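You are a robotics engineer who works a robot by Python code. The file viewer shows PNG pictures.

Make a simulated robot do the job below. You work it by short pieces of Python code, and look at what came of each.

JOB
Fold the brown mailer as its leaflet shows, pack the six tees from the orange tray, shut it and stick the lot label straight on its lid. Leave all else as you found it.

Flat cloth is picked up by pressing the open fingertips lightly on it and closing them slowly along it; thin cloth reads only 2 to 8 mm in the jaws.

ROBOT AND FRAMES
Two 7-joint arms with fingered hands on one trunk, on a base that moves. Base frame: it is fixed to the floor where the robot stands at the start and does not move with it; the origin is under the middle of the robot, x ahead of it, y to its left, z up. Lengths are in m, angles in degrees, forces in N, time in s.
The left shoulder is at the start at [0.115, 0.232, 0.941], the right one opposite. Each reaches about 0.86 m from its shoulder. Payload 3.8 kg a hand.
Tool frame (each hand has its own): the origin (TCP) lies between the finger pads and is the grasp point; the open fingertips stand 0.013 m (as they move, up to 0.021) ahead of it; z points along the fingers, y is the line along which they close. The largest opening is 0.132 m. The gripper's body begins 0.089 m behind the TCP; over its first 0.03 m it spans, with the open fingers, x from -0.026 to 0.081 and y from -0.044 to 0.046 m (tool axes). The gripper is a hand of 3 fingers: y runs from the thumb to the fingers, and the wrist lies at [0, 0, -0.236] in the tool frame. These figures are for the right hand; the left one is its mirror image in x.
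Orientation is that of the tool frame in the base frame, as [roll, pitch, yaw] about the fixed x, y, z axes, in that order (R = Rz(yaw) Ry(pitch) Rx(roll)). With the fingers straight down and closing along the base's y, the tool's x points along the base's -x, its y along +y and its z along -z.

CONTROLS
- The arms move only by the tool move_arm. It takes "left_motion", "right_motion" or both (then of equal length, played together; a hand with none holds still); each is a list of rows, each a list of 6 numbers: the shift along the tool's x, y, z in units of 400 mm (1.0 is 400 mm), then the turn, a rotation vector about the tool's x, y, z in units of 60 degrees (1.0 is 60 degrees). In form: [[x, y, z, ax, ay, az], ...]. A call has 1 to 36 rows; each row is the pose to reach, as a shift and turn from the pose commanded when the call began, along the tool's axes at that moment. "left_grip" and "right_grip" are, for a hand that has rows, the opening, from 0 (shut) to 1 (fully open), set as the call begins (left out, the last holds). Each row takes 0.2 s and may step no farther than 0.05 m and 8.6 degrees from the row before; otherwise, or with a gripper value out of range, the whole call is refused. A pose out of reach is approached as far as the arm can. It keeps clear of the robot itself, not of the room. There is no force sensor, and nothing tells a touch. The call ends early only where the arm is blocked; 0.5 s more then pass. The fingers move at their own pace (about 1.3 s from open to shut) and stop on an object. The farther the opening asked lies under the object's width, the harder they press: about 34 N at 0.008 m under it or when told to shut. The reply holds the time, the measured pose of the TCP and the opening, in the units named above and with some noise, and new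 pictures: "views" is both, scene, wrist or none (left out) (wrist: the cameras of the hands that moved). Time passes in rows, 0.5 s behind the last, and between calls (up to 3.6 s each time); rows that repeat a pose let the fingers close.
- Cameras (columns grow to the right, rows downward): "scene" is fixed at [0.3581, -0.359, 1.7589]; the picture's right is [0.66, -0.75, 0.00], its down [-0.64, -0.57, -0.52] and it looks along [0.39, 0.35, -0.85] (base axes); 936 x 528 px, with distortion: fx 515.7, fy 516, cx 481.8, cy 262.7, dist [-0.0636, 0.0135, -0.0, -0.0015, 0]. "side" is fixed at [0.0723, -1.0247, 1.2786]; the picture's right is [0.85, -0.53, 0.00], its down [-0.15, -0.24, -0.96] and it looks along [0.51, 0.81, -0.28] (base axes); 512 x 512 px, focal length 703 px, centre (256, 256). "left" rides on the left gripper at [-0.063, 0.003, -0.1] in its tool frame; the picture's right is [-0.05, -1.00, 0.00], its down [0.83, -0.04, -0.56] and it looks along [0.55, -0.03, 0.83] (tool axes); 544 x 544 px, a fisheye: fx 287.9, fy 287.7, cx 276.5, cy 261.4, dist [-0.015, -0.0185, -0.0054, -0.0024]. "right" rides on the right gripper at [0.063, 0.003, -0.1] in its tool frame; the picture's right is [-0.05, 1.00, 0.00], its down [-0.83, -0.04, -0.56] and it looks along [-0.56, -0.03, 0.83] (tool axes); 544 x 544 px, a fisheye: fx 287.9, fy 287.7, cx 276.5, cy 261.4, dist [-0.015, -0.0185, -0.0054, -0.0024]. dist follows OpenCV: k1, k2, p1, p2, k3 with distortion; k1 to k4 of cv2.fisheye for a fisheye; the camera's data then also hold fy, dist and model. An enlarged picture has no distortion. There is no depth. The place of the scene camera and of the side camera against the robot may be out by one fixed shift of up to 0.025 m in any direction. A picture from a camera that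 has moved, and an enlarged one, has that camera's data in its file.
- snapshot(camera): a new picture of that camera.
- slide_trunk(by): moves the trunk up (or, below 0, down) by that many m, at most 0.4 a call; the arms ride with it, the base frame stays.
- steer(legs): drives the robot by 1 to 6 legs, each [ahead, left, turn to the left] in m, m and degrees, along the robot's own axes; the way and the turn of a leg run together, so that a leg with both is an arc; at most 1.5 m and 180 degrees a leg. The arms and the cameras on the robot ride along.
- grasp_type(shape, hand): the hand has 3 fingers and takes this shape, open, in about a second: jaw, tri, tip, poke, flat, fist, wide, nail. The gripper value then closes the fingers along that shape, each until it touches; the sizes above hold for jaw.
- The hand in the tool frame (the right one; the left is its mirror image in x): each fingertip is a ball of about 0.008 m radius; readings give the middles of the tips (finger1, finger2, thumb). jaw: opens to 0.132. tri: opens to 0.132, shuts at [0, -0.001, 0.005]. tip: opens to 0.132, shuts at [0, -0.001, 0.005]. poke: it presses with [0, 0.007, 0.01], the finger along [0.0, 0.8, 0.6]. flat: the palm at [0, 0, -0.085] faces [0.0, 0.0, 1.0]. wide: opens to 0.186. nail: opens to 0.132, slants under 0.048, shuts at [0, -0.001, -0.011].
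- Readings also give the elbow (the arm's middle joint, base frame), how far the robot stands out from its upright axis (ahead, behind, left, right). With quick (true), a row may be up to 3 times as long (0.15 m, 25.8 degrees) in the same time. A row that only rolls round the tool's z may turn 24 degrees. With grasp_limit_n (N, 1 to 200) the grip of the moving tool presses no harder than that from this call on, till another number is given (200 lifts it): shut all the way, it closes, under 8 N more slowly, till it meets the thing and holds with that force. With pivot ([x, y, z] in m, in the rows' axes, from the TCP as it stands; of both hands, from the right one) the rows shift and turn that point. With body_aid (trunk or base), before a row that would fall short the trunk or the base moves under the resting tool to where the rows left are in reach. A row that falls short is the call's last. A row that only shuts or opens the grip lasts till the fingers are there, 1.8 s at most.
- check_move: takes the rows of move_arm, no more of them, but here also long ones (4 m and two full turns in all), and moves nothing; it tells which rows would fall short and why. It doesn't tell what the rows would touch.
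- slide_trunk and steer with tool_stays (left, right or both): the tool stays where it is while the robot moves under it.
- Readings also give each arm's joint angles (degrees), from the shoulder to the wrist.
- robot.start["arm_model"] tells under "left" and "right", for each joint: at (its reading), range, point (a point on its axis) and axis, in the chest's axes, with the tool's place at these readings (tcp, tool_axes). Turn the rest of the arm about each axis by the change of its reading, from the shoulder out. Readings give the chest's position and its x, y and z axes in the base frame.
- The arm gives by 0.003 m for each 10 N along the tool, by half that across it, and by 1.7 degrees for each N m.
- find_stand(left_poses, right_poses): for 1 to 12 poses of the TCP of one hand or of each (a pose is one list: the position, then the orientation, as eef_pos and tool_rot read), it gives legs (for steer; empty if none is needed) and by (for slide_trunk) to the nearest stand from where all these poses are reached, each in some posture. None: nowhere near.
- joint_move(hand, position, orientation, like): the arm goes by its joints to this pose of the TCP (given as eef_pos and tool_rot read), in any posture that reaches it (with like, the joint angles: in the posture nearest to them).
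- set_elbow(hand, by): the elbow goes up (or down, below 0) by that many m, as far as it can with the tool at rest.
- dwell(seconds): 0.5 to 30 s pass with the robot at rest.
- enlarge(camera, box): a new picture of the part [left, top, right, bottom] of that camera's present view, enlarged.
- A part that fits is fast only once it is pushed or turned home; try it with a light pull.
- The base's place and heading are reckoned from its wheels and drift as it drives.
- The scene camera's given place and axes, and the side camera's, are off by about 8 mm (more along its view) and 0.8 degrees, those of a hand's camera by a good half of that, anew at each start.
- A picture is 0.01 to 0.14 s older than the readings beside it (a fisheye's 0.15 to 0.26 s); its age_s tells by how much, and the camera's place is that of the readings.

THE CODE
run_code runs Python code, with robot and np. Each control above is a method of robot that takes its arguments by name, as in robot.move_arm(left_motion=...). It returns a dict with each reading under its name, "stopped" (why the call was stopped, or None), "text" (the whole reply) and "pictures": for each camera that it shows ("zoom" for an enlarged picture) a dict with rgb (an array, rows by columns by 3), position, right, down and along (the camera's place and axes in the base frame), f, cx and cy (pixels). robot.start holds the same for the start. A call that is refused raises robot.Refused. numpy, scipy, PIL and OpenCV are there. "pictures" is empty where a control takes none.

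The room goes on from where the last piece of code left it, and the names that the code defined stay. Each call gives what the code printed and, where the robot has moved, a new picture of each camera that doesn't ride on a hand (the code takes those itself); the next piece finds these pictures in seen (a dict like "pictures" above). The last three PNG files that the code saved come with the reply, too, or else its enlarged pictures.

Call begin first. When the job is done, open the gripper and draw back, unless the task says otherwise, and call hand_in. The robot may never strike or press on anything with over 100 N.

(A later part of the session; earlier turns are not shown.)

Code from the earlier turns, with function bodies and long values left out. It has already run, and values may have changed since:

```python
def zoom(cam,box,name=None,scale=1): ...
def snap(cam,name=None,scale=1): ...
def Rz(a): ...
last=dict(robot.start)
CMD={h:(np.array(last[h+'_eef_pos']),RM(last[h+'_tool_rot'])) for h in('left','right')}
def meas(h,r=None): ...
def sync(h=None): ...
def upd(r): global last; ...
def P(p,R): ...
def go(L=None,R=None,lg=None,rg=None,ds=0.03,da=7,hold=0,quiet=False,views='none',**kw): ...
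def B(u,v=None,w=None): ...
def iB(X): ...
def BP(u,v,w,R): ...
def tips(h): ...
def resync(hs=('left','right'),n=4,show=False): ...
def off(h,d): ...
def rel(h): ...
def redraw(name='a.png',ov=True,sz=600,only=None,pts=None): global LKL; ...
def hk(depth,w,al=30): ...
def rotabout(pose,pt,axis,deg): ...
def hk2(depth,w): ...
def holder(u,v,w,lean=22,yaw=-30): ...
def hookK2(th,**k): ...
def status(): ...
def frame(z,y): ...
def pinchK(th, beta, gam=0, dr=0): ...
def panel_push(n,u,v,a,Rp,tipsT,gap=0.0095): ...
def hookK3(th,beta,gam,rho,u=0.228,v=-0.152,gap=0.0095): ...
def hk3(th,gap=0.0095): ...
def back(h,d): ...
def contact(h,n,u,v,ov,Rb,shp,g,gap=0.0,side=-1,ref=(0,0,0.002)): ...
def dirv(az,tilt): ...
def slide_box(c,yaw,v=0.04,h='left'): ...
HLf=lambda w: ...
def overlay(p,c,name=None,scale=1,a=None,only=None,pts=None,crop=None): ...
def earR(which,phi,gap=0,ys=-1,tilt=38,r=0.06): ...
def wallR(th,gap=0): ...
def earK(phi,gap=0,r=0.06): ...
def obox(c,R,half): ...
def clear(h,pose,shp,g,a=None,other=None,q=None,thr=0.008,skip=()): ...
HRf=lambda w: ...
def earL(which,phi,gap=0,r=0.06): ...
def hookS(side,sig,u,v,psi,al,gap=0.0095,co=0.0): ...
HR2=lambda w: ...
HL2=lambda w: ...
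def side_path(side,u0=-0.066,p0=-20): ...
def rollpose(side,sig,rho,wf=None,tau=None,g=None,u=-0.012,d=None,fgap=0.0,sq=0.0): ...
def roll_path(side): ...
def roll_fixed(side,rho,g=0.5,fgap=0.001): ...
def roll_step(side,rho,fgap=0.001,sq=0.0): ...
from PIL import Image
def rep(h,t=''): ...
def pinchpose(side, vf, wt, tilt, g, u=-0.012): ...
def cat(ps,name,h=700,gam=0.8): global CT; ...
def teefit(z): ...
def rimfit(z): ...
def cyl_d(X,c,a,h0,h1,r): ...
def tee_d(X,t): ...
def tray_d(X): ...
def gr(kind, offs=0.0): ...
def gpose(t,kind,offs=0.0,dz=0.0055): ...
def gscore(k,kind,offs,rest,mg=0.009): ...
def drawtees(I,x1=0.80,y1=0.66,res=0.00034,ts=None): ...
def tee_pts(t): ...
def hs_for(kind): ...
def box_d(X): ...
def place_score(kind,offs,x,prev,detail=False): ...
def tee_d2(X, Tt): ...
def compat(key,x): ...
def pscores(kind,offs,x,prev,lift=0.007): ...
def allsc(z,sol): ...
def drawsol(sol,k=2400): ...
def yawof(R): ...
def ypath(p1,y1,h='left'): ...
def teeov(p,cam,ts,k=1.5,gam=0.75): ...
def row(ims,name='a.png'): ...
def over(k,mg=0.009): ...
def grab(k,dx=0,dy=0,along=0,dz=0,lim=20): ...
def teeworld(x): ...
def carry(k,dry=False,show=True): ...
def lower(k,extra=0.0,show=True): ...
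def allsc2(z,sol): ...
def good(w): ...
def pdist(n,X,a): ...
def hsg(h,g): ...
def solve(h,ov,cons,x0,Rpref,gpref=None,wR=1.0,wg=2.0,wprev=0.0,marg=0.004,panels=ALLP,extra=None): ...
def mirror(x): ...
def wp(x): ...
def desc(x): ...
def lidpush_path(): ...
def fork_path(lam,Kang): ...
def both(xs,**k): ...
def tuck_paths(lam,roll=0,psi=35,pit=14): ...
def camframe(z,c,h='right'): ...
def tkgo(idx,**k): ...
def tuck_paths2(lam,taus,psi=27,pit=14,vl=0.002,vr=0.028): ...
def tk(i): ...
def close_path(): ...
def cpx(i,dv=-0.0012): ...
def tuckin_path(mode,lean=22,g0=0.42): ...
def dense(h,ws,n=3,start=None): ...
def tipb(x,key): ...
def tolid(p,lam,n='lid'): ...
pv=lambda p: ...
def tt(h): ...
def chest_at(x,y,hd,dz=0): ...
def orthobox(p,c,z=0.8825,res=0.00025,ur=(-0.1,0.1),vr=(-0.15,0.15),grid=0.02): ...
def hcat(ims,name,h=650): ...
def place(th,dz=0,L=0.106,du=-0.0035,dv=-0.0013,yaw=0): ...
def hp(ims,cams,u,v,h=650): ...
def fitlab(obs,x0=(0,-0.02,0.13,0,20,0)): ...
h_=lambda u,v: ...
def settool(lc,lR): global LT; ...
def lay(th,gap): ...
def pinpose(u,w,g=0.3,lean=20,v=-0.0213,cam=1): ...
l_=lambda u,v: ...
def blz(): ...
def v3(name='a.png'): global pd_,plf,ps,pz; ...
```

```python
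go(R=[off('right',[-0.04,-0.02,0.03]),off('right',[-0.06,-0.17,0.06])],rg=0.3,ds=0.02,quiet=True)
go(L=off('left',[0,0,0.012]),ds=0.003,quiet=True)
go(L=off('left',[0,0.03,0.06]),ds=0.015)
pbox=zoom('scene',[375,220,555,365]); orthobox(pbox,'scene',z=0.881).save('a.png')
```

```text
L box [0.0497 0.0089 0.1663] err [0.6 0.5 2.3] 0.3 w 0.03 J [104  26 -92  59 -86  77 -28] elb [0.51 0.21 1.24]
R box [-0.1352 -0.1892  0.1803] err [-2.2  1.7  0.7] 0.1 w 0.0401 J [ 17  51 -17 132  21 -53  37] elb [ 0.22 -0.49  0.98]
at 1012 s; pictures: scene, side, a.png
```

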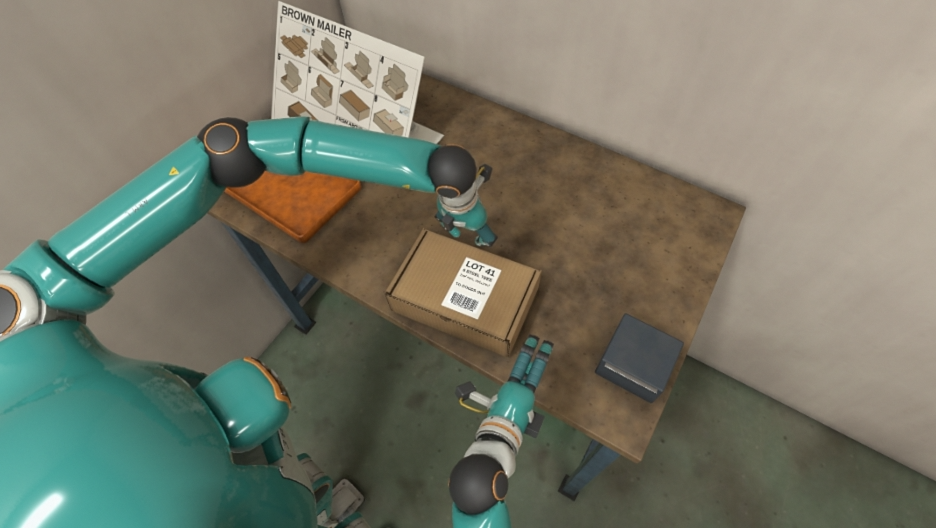

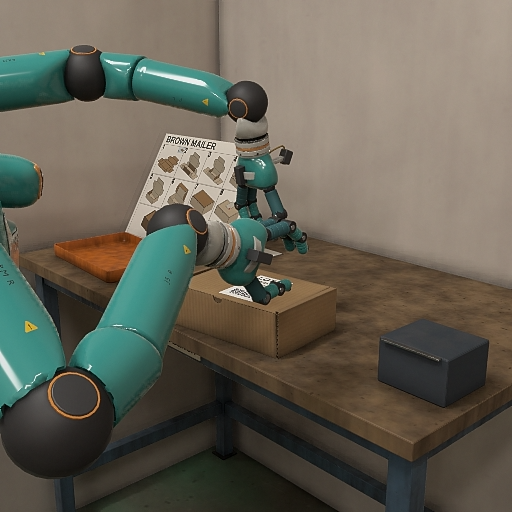

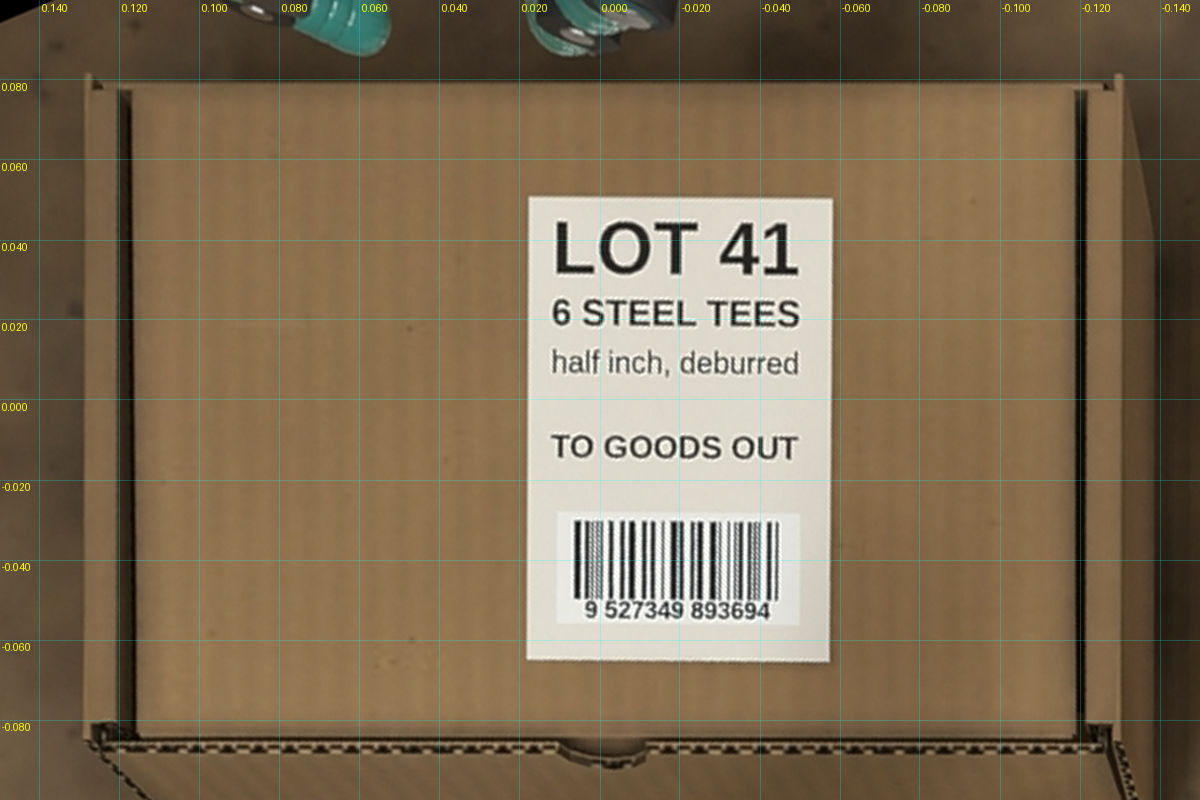

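```python
Rv=camframe([0.06,0,-1],[1,0,0],'left')
def prs(u,w): return BP(u,-0.020,w+0.0045,Rv)
go(L=prs(-0.007,0.11),ds=0.015,quiet=True); resync(('left',),3)
for u,w0 in ((-0.007,0.088),(-0.043,0.0875),(0.030,0.0885)):
    go(L=prs(u,0.098),ds=0.008,quiet=True); e0=iB(meas('left')[0])-iB(CMD['left'][0])
    go(L=prs(u,w0-0.005),ds=0.002,hold=8,quiet=True); e1=iB(meas('left')[0])-iB(CMD['left'][0])
    print(u,'err free',np.round(e0*1000,1),'pressed',np.round(e1*1000,1),np.round(iB(tips('left')),4).tolist())
    if u==-0.007: pA=zoom('left',[130,120,440,430]); pB=zoom('side',[200,225,340,365])
    go(L=prs(u,0.098),ds=0.003,quiet=True)
go(L=[prs(0.03,0.13),off('left',[-0.03,0.12,0.10])],ds=0.02)
pbox=zoom('scene',[375,220,555,365]); orthobox(pbox,'scene',z=0.881).save('b.png'); hcat([pA,pB],'a.png')
```

```text
resync left [ 2.4 -0.9  2.8] 0.25
-0.007 err free [-0.8  1.3 -1.6] pressed [-0.5  2.5  1.7] [[0.0048, 0.003, 0.0845], [-0.0189, 0.0033, 0.0846], [-0.0075, -0.036, 0.0861]]
-0.043 err free [-1.6  2.5 -2.9] pressed [-0.4  2.3  1.3] [[-0.0311, 0.0045, 0.0837], [-0.0558, 0.0041, 0.0835], [-0.0428, -0.0421, 0.0839]]
0.03 err free [-0.6  0.9 -2.3] pressed [0.2 1.2 2.9] [[0.0424, 0.0034, 0.0863], [0.0178, 0.003, 0.0859], [0.0308, -0.042, 0.0873]]
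L box [-0.0019  0.1028  0.2014] err [-1.9  2.8 -1.1] 0.3 w 0.0299 J [105  46 -90  84 -77  80 -12] elb [0.49 0.31 1.28]
R box [-0.1344 -0.1881  0.1804] err [-1.4  2.8  0.8] 0.1 w 0.0401 J [ 17  51 -17 133  21 -53  37] elb [ 0.22 -0.49  0.98]
at 1039 s; pictures: scene, side, b.png, a.png
```

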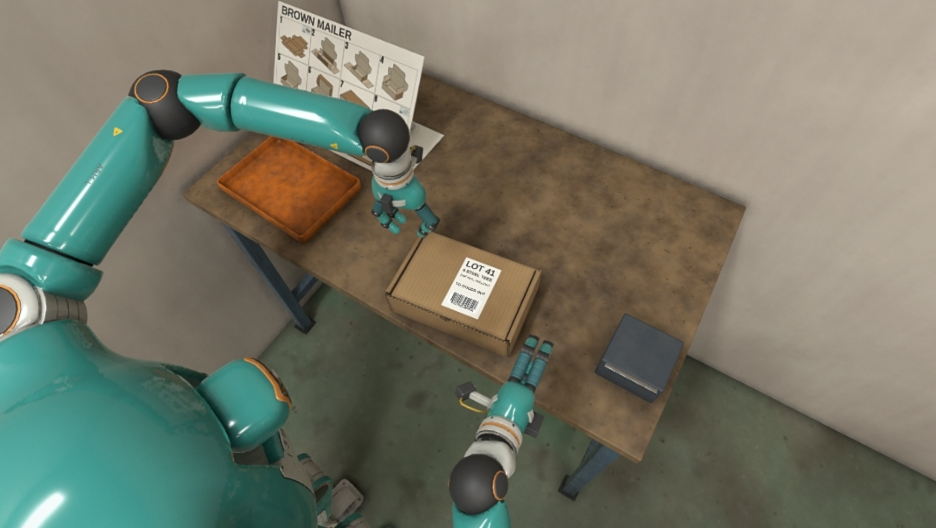

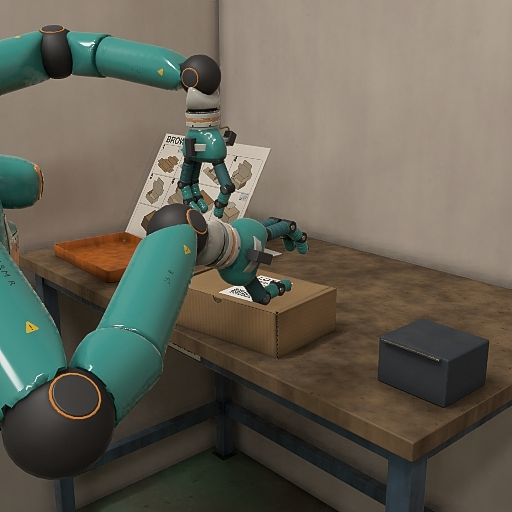

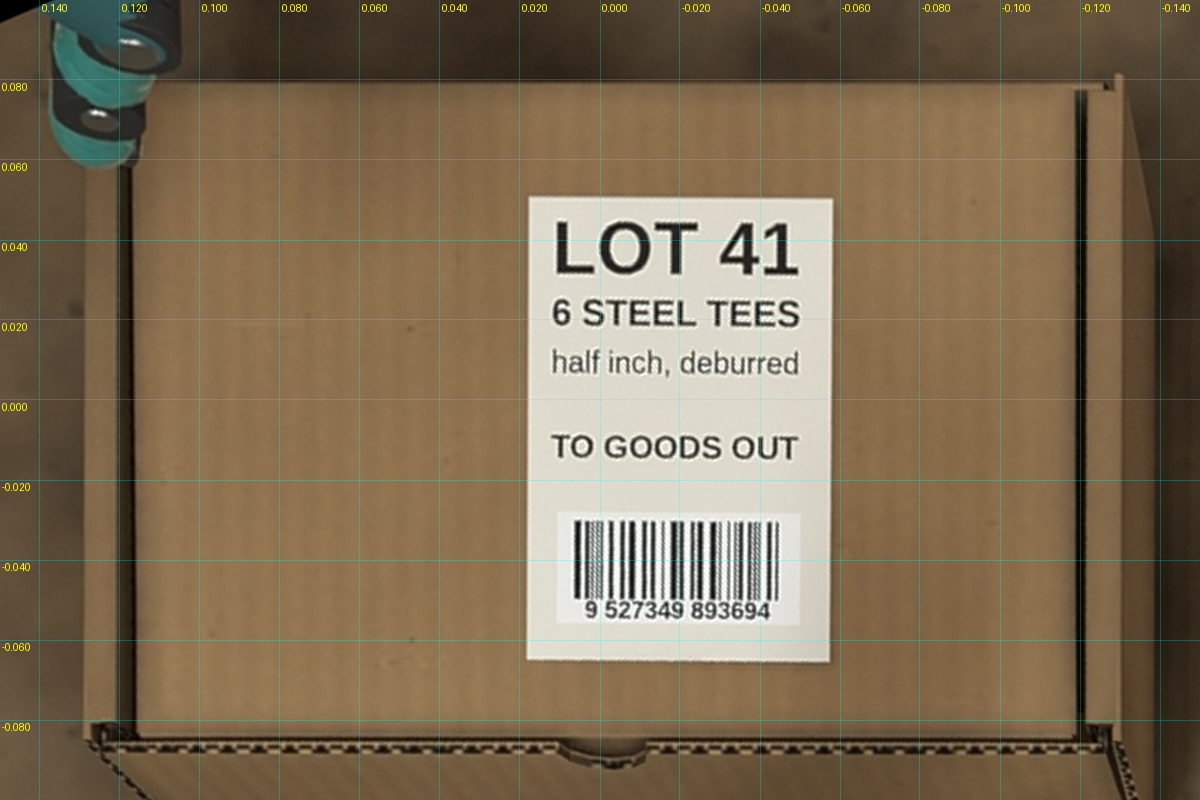

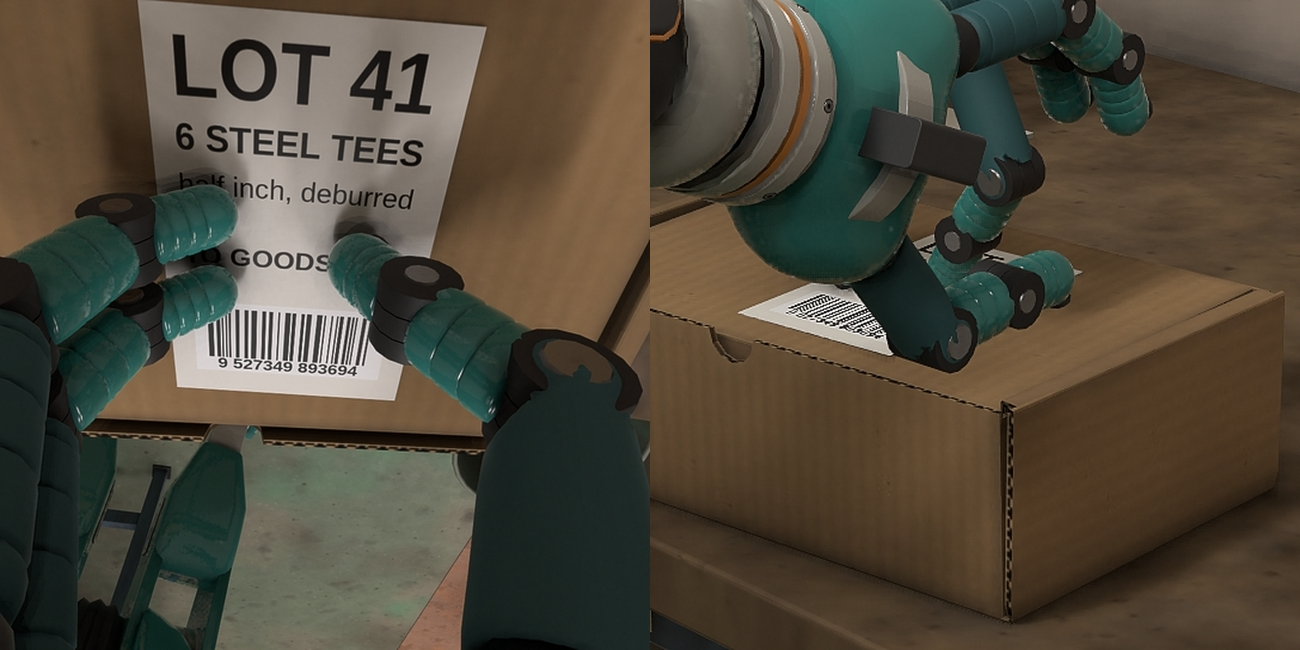

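```python
go(R=off('right',[0,-0.08,0.12]),ds=0.02,quiet=True)
go(L=[prs(-0.012,0.13),prs(-0.012,0.098)],ds=0.015,quiet=True); resync(('left',),3)
go(L=prs(-0.012,0.0835),ds=0.002,hold=2,quiet=True); print(np.round((iB(meas('left')[0])-iB(CMD['left'][0]))*1000,1),np.round(iB(tips('left')),4).tolist()); pA=zoom('left',[130,120,440,430])
go(L=prs(-0.001,0.0835),ds=0.001,hold=2,quiet=True); print(np.round((iB(meas('left')[0])-iB(CMD['left'][0]))*1000,1),np.round(iB(tips('left')),4).tolist()); pB=zoom('left',[130,120,440,430])
go(L=prs(-0.002,0.10),ds=0.003,quiet=True)
go(L=[prs(0.0,0.13),prs(0,0.13)[0:1] and P(B(-0.02,0.17,0.22),CMD['left'][1])],ds=0.02)
pbox=zoom('scene',[375,220,555,365]); orthobox(pbox,'scene',z=0.881).save('b.png'); pC=zoom('side',[155,220,345,370]); hcat([pA,pB,pC],'a.png')
```

```text
resync left [-0.4  2.4 -2.7] 0.47
[-0.3 -0.2  2.3] [[0.0002, 0.0019, 0.0857], [-0.0236, 0.0026, 0.084], [-0.0126, -0.0439, 0.0861]]
[-2.4 -2.   3.4] [[0.0091, 0.0001, 0.0868], [-0.0148, 0.0009, 0.085], [-0.0037, -0.0457, 0.0873]]
L box [-0.021   0.1706  0.2196] err [-1.   0.6 -0.4] 0.2 w 0.029 J [105  60 -88  99 -77  81 -11] elb [0.46 0.38 1.29]
R box [-0.1325 -0.2706  0.2991] err [ 0.4  0.3 -0.5] 0.1 w 0.04 J [ 24  70  -3 127  51 -51  33] elb [ 0.23 -0.55  1.09]
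at 1055 s; pictures: scene, side, b.png, a.png
```

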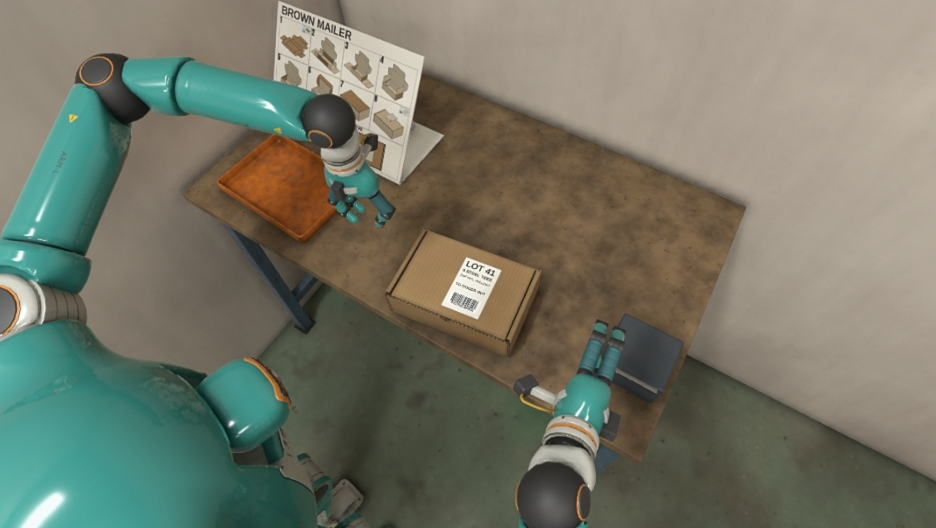

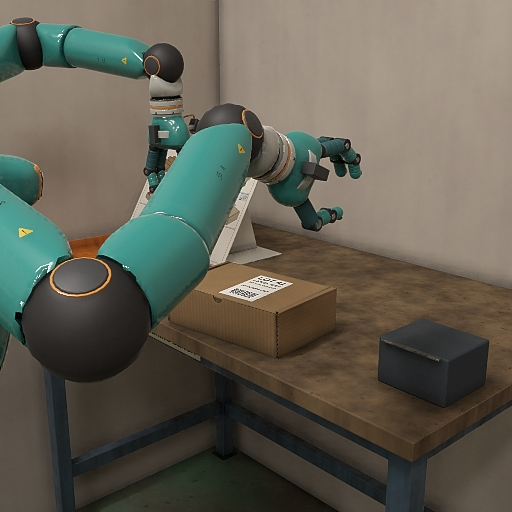

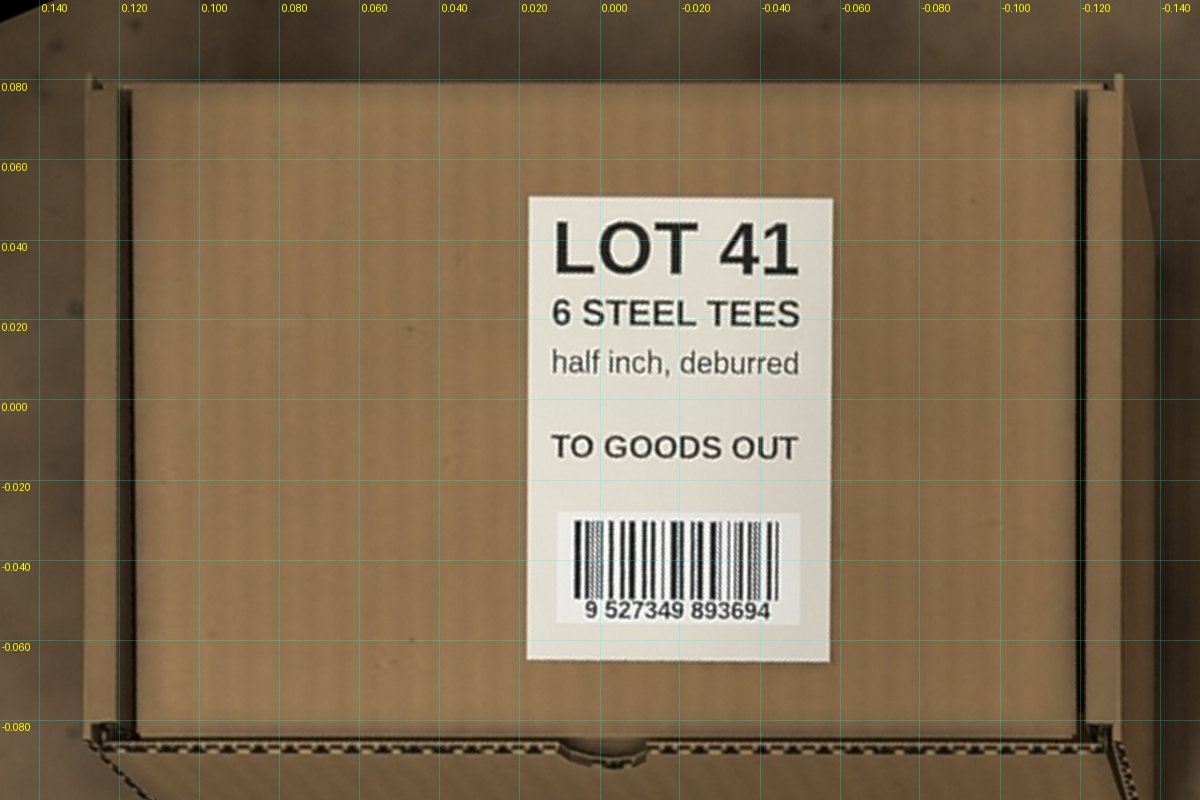

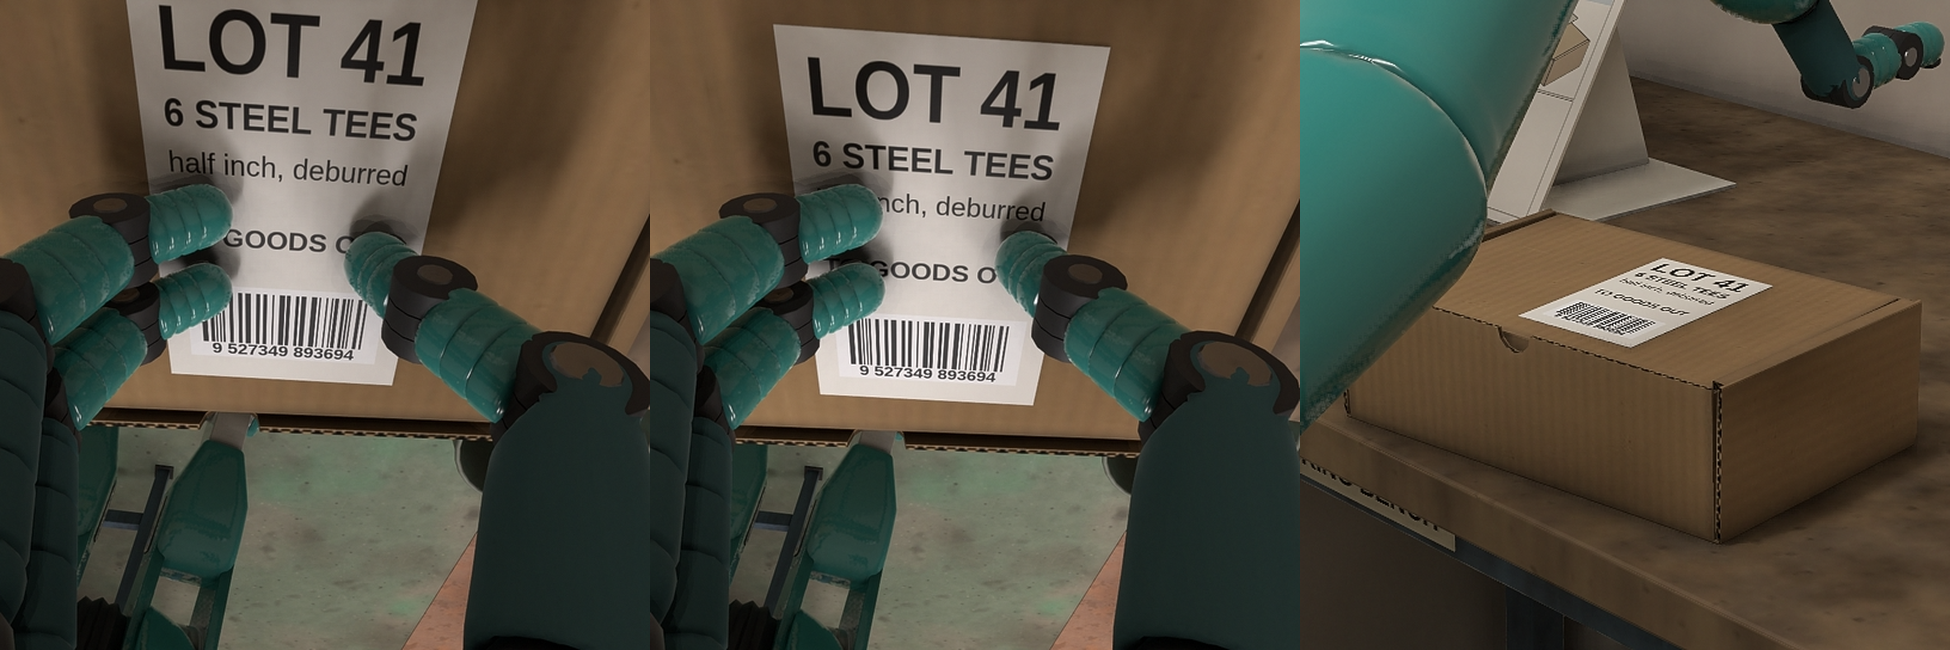

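```python
go(L=off('left',[-0.04,0.03,0.03]),R=off('right',[0,0,0]),lg=1.0,rg=1.0,hold=5,quiet=True)
r=upd(robot.steer(legs=[[-0.14,0,0]])); print(r['stopped'],last['robot x, y, heading']); sync('left'); sync('right')
upd(robot.dwell(seconds=10)); status()
now=snap('scene'); st=robot.start['pictures']['scene']
Image.fromarray(np.vstack([st['rgb'],now['rgb']]).astype(np.uint8)).save('a.png')
pC=zoom('side',[155,220,345,370]); pD=zoom('scene',[375,220,555,365]); hcat([pC,pD],'b.png',800)
```

```text
None [0.0149, 0.0013, -2.6]
L box [-0.1923  0.2463  0.2491] err [-1.  -0.1 -1.7] 0.0 w 0.1316 J [109  67 -88 110 -74  83  -7] elb [0.29 0.42 1.32]
R box [-0.2646 -0.2244  0.2996] err [-1.6  0.1  1.3] 0.0 w 0.1306 J [ 24  70  -3 127  51 -51  33] elb [ 0.1  -0.54  1.09]
at 1068 s; pictures: scene, side, a.png, b.png
```

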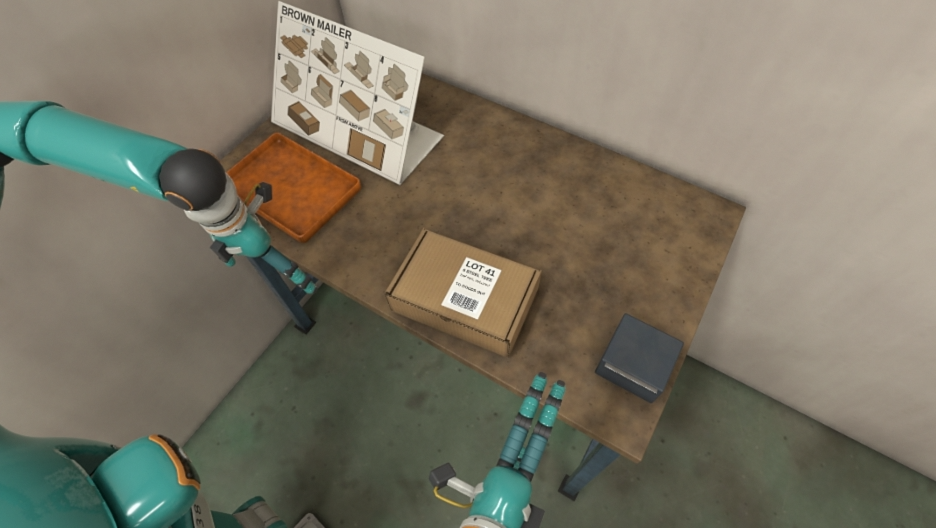

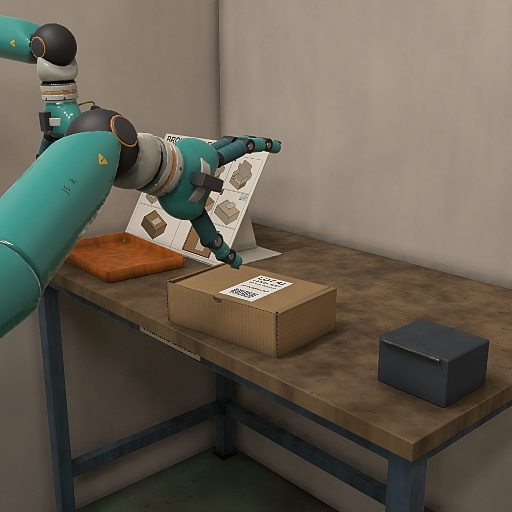

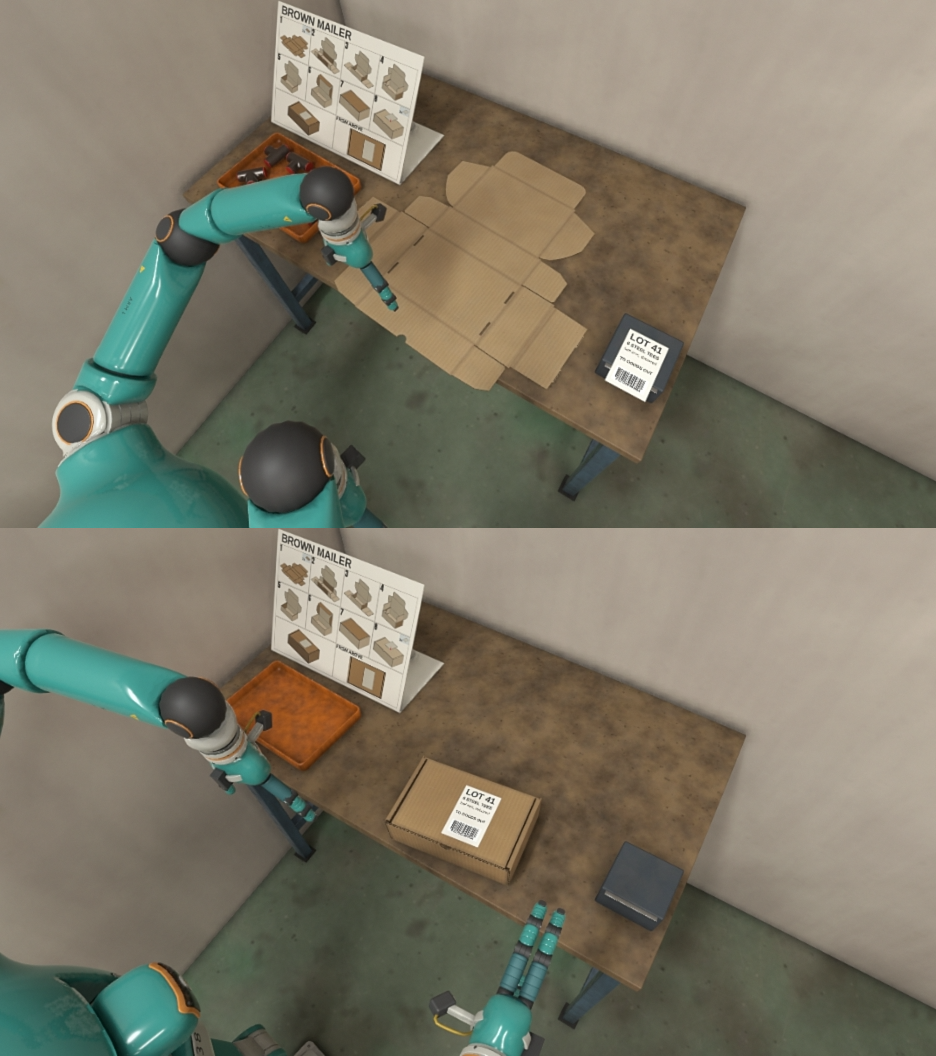

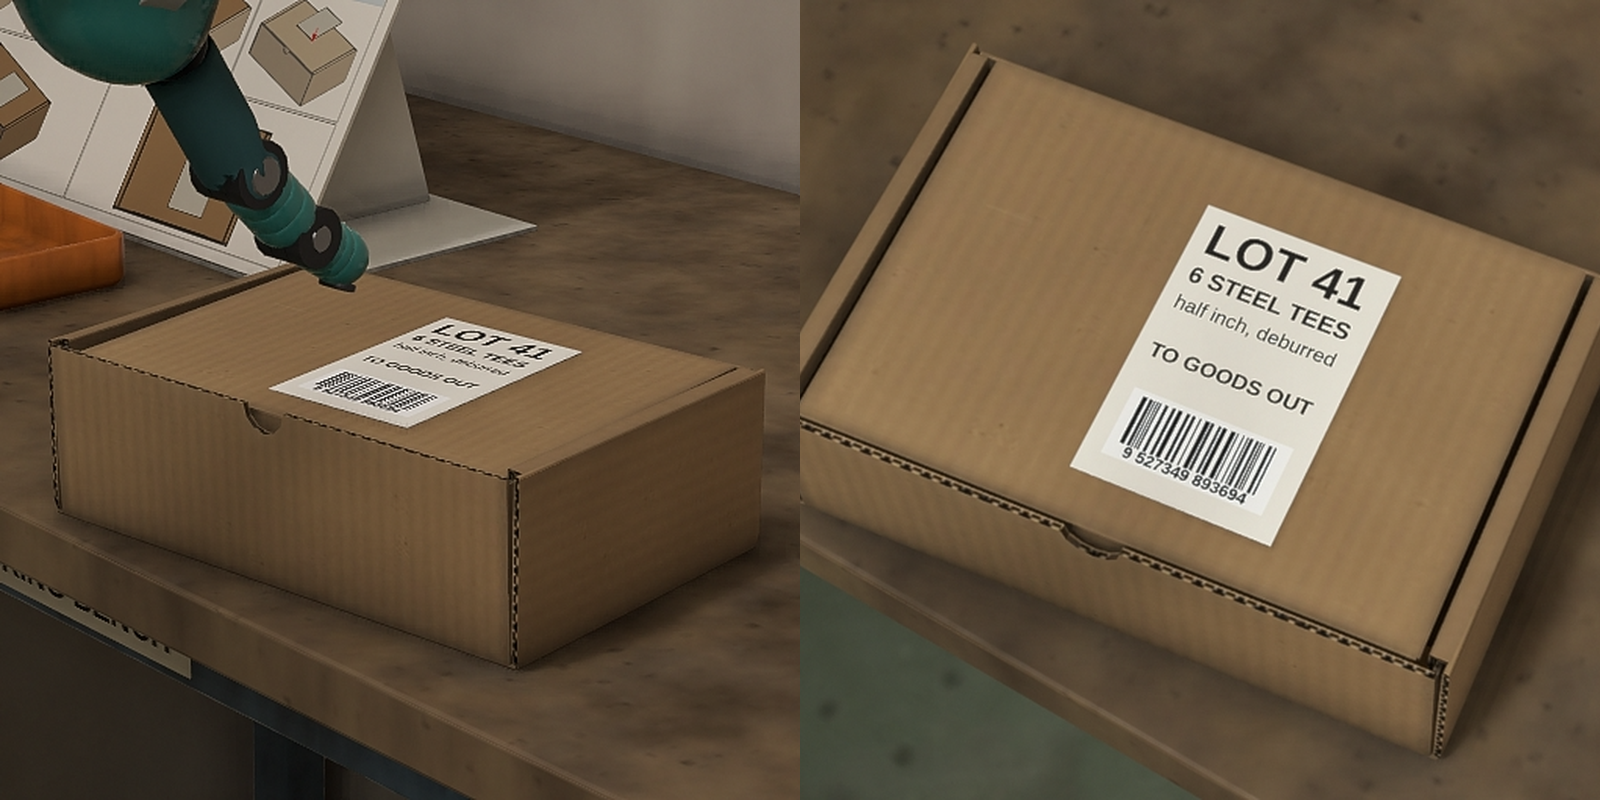

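Request:
hand_in()

```text
Handed in.
```

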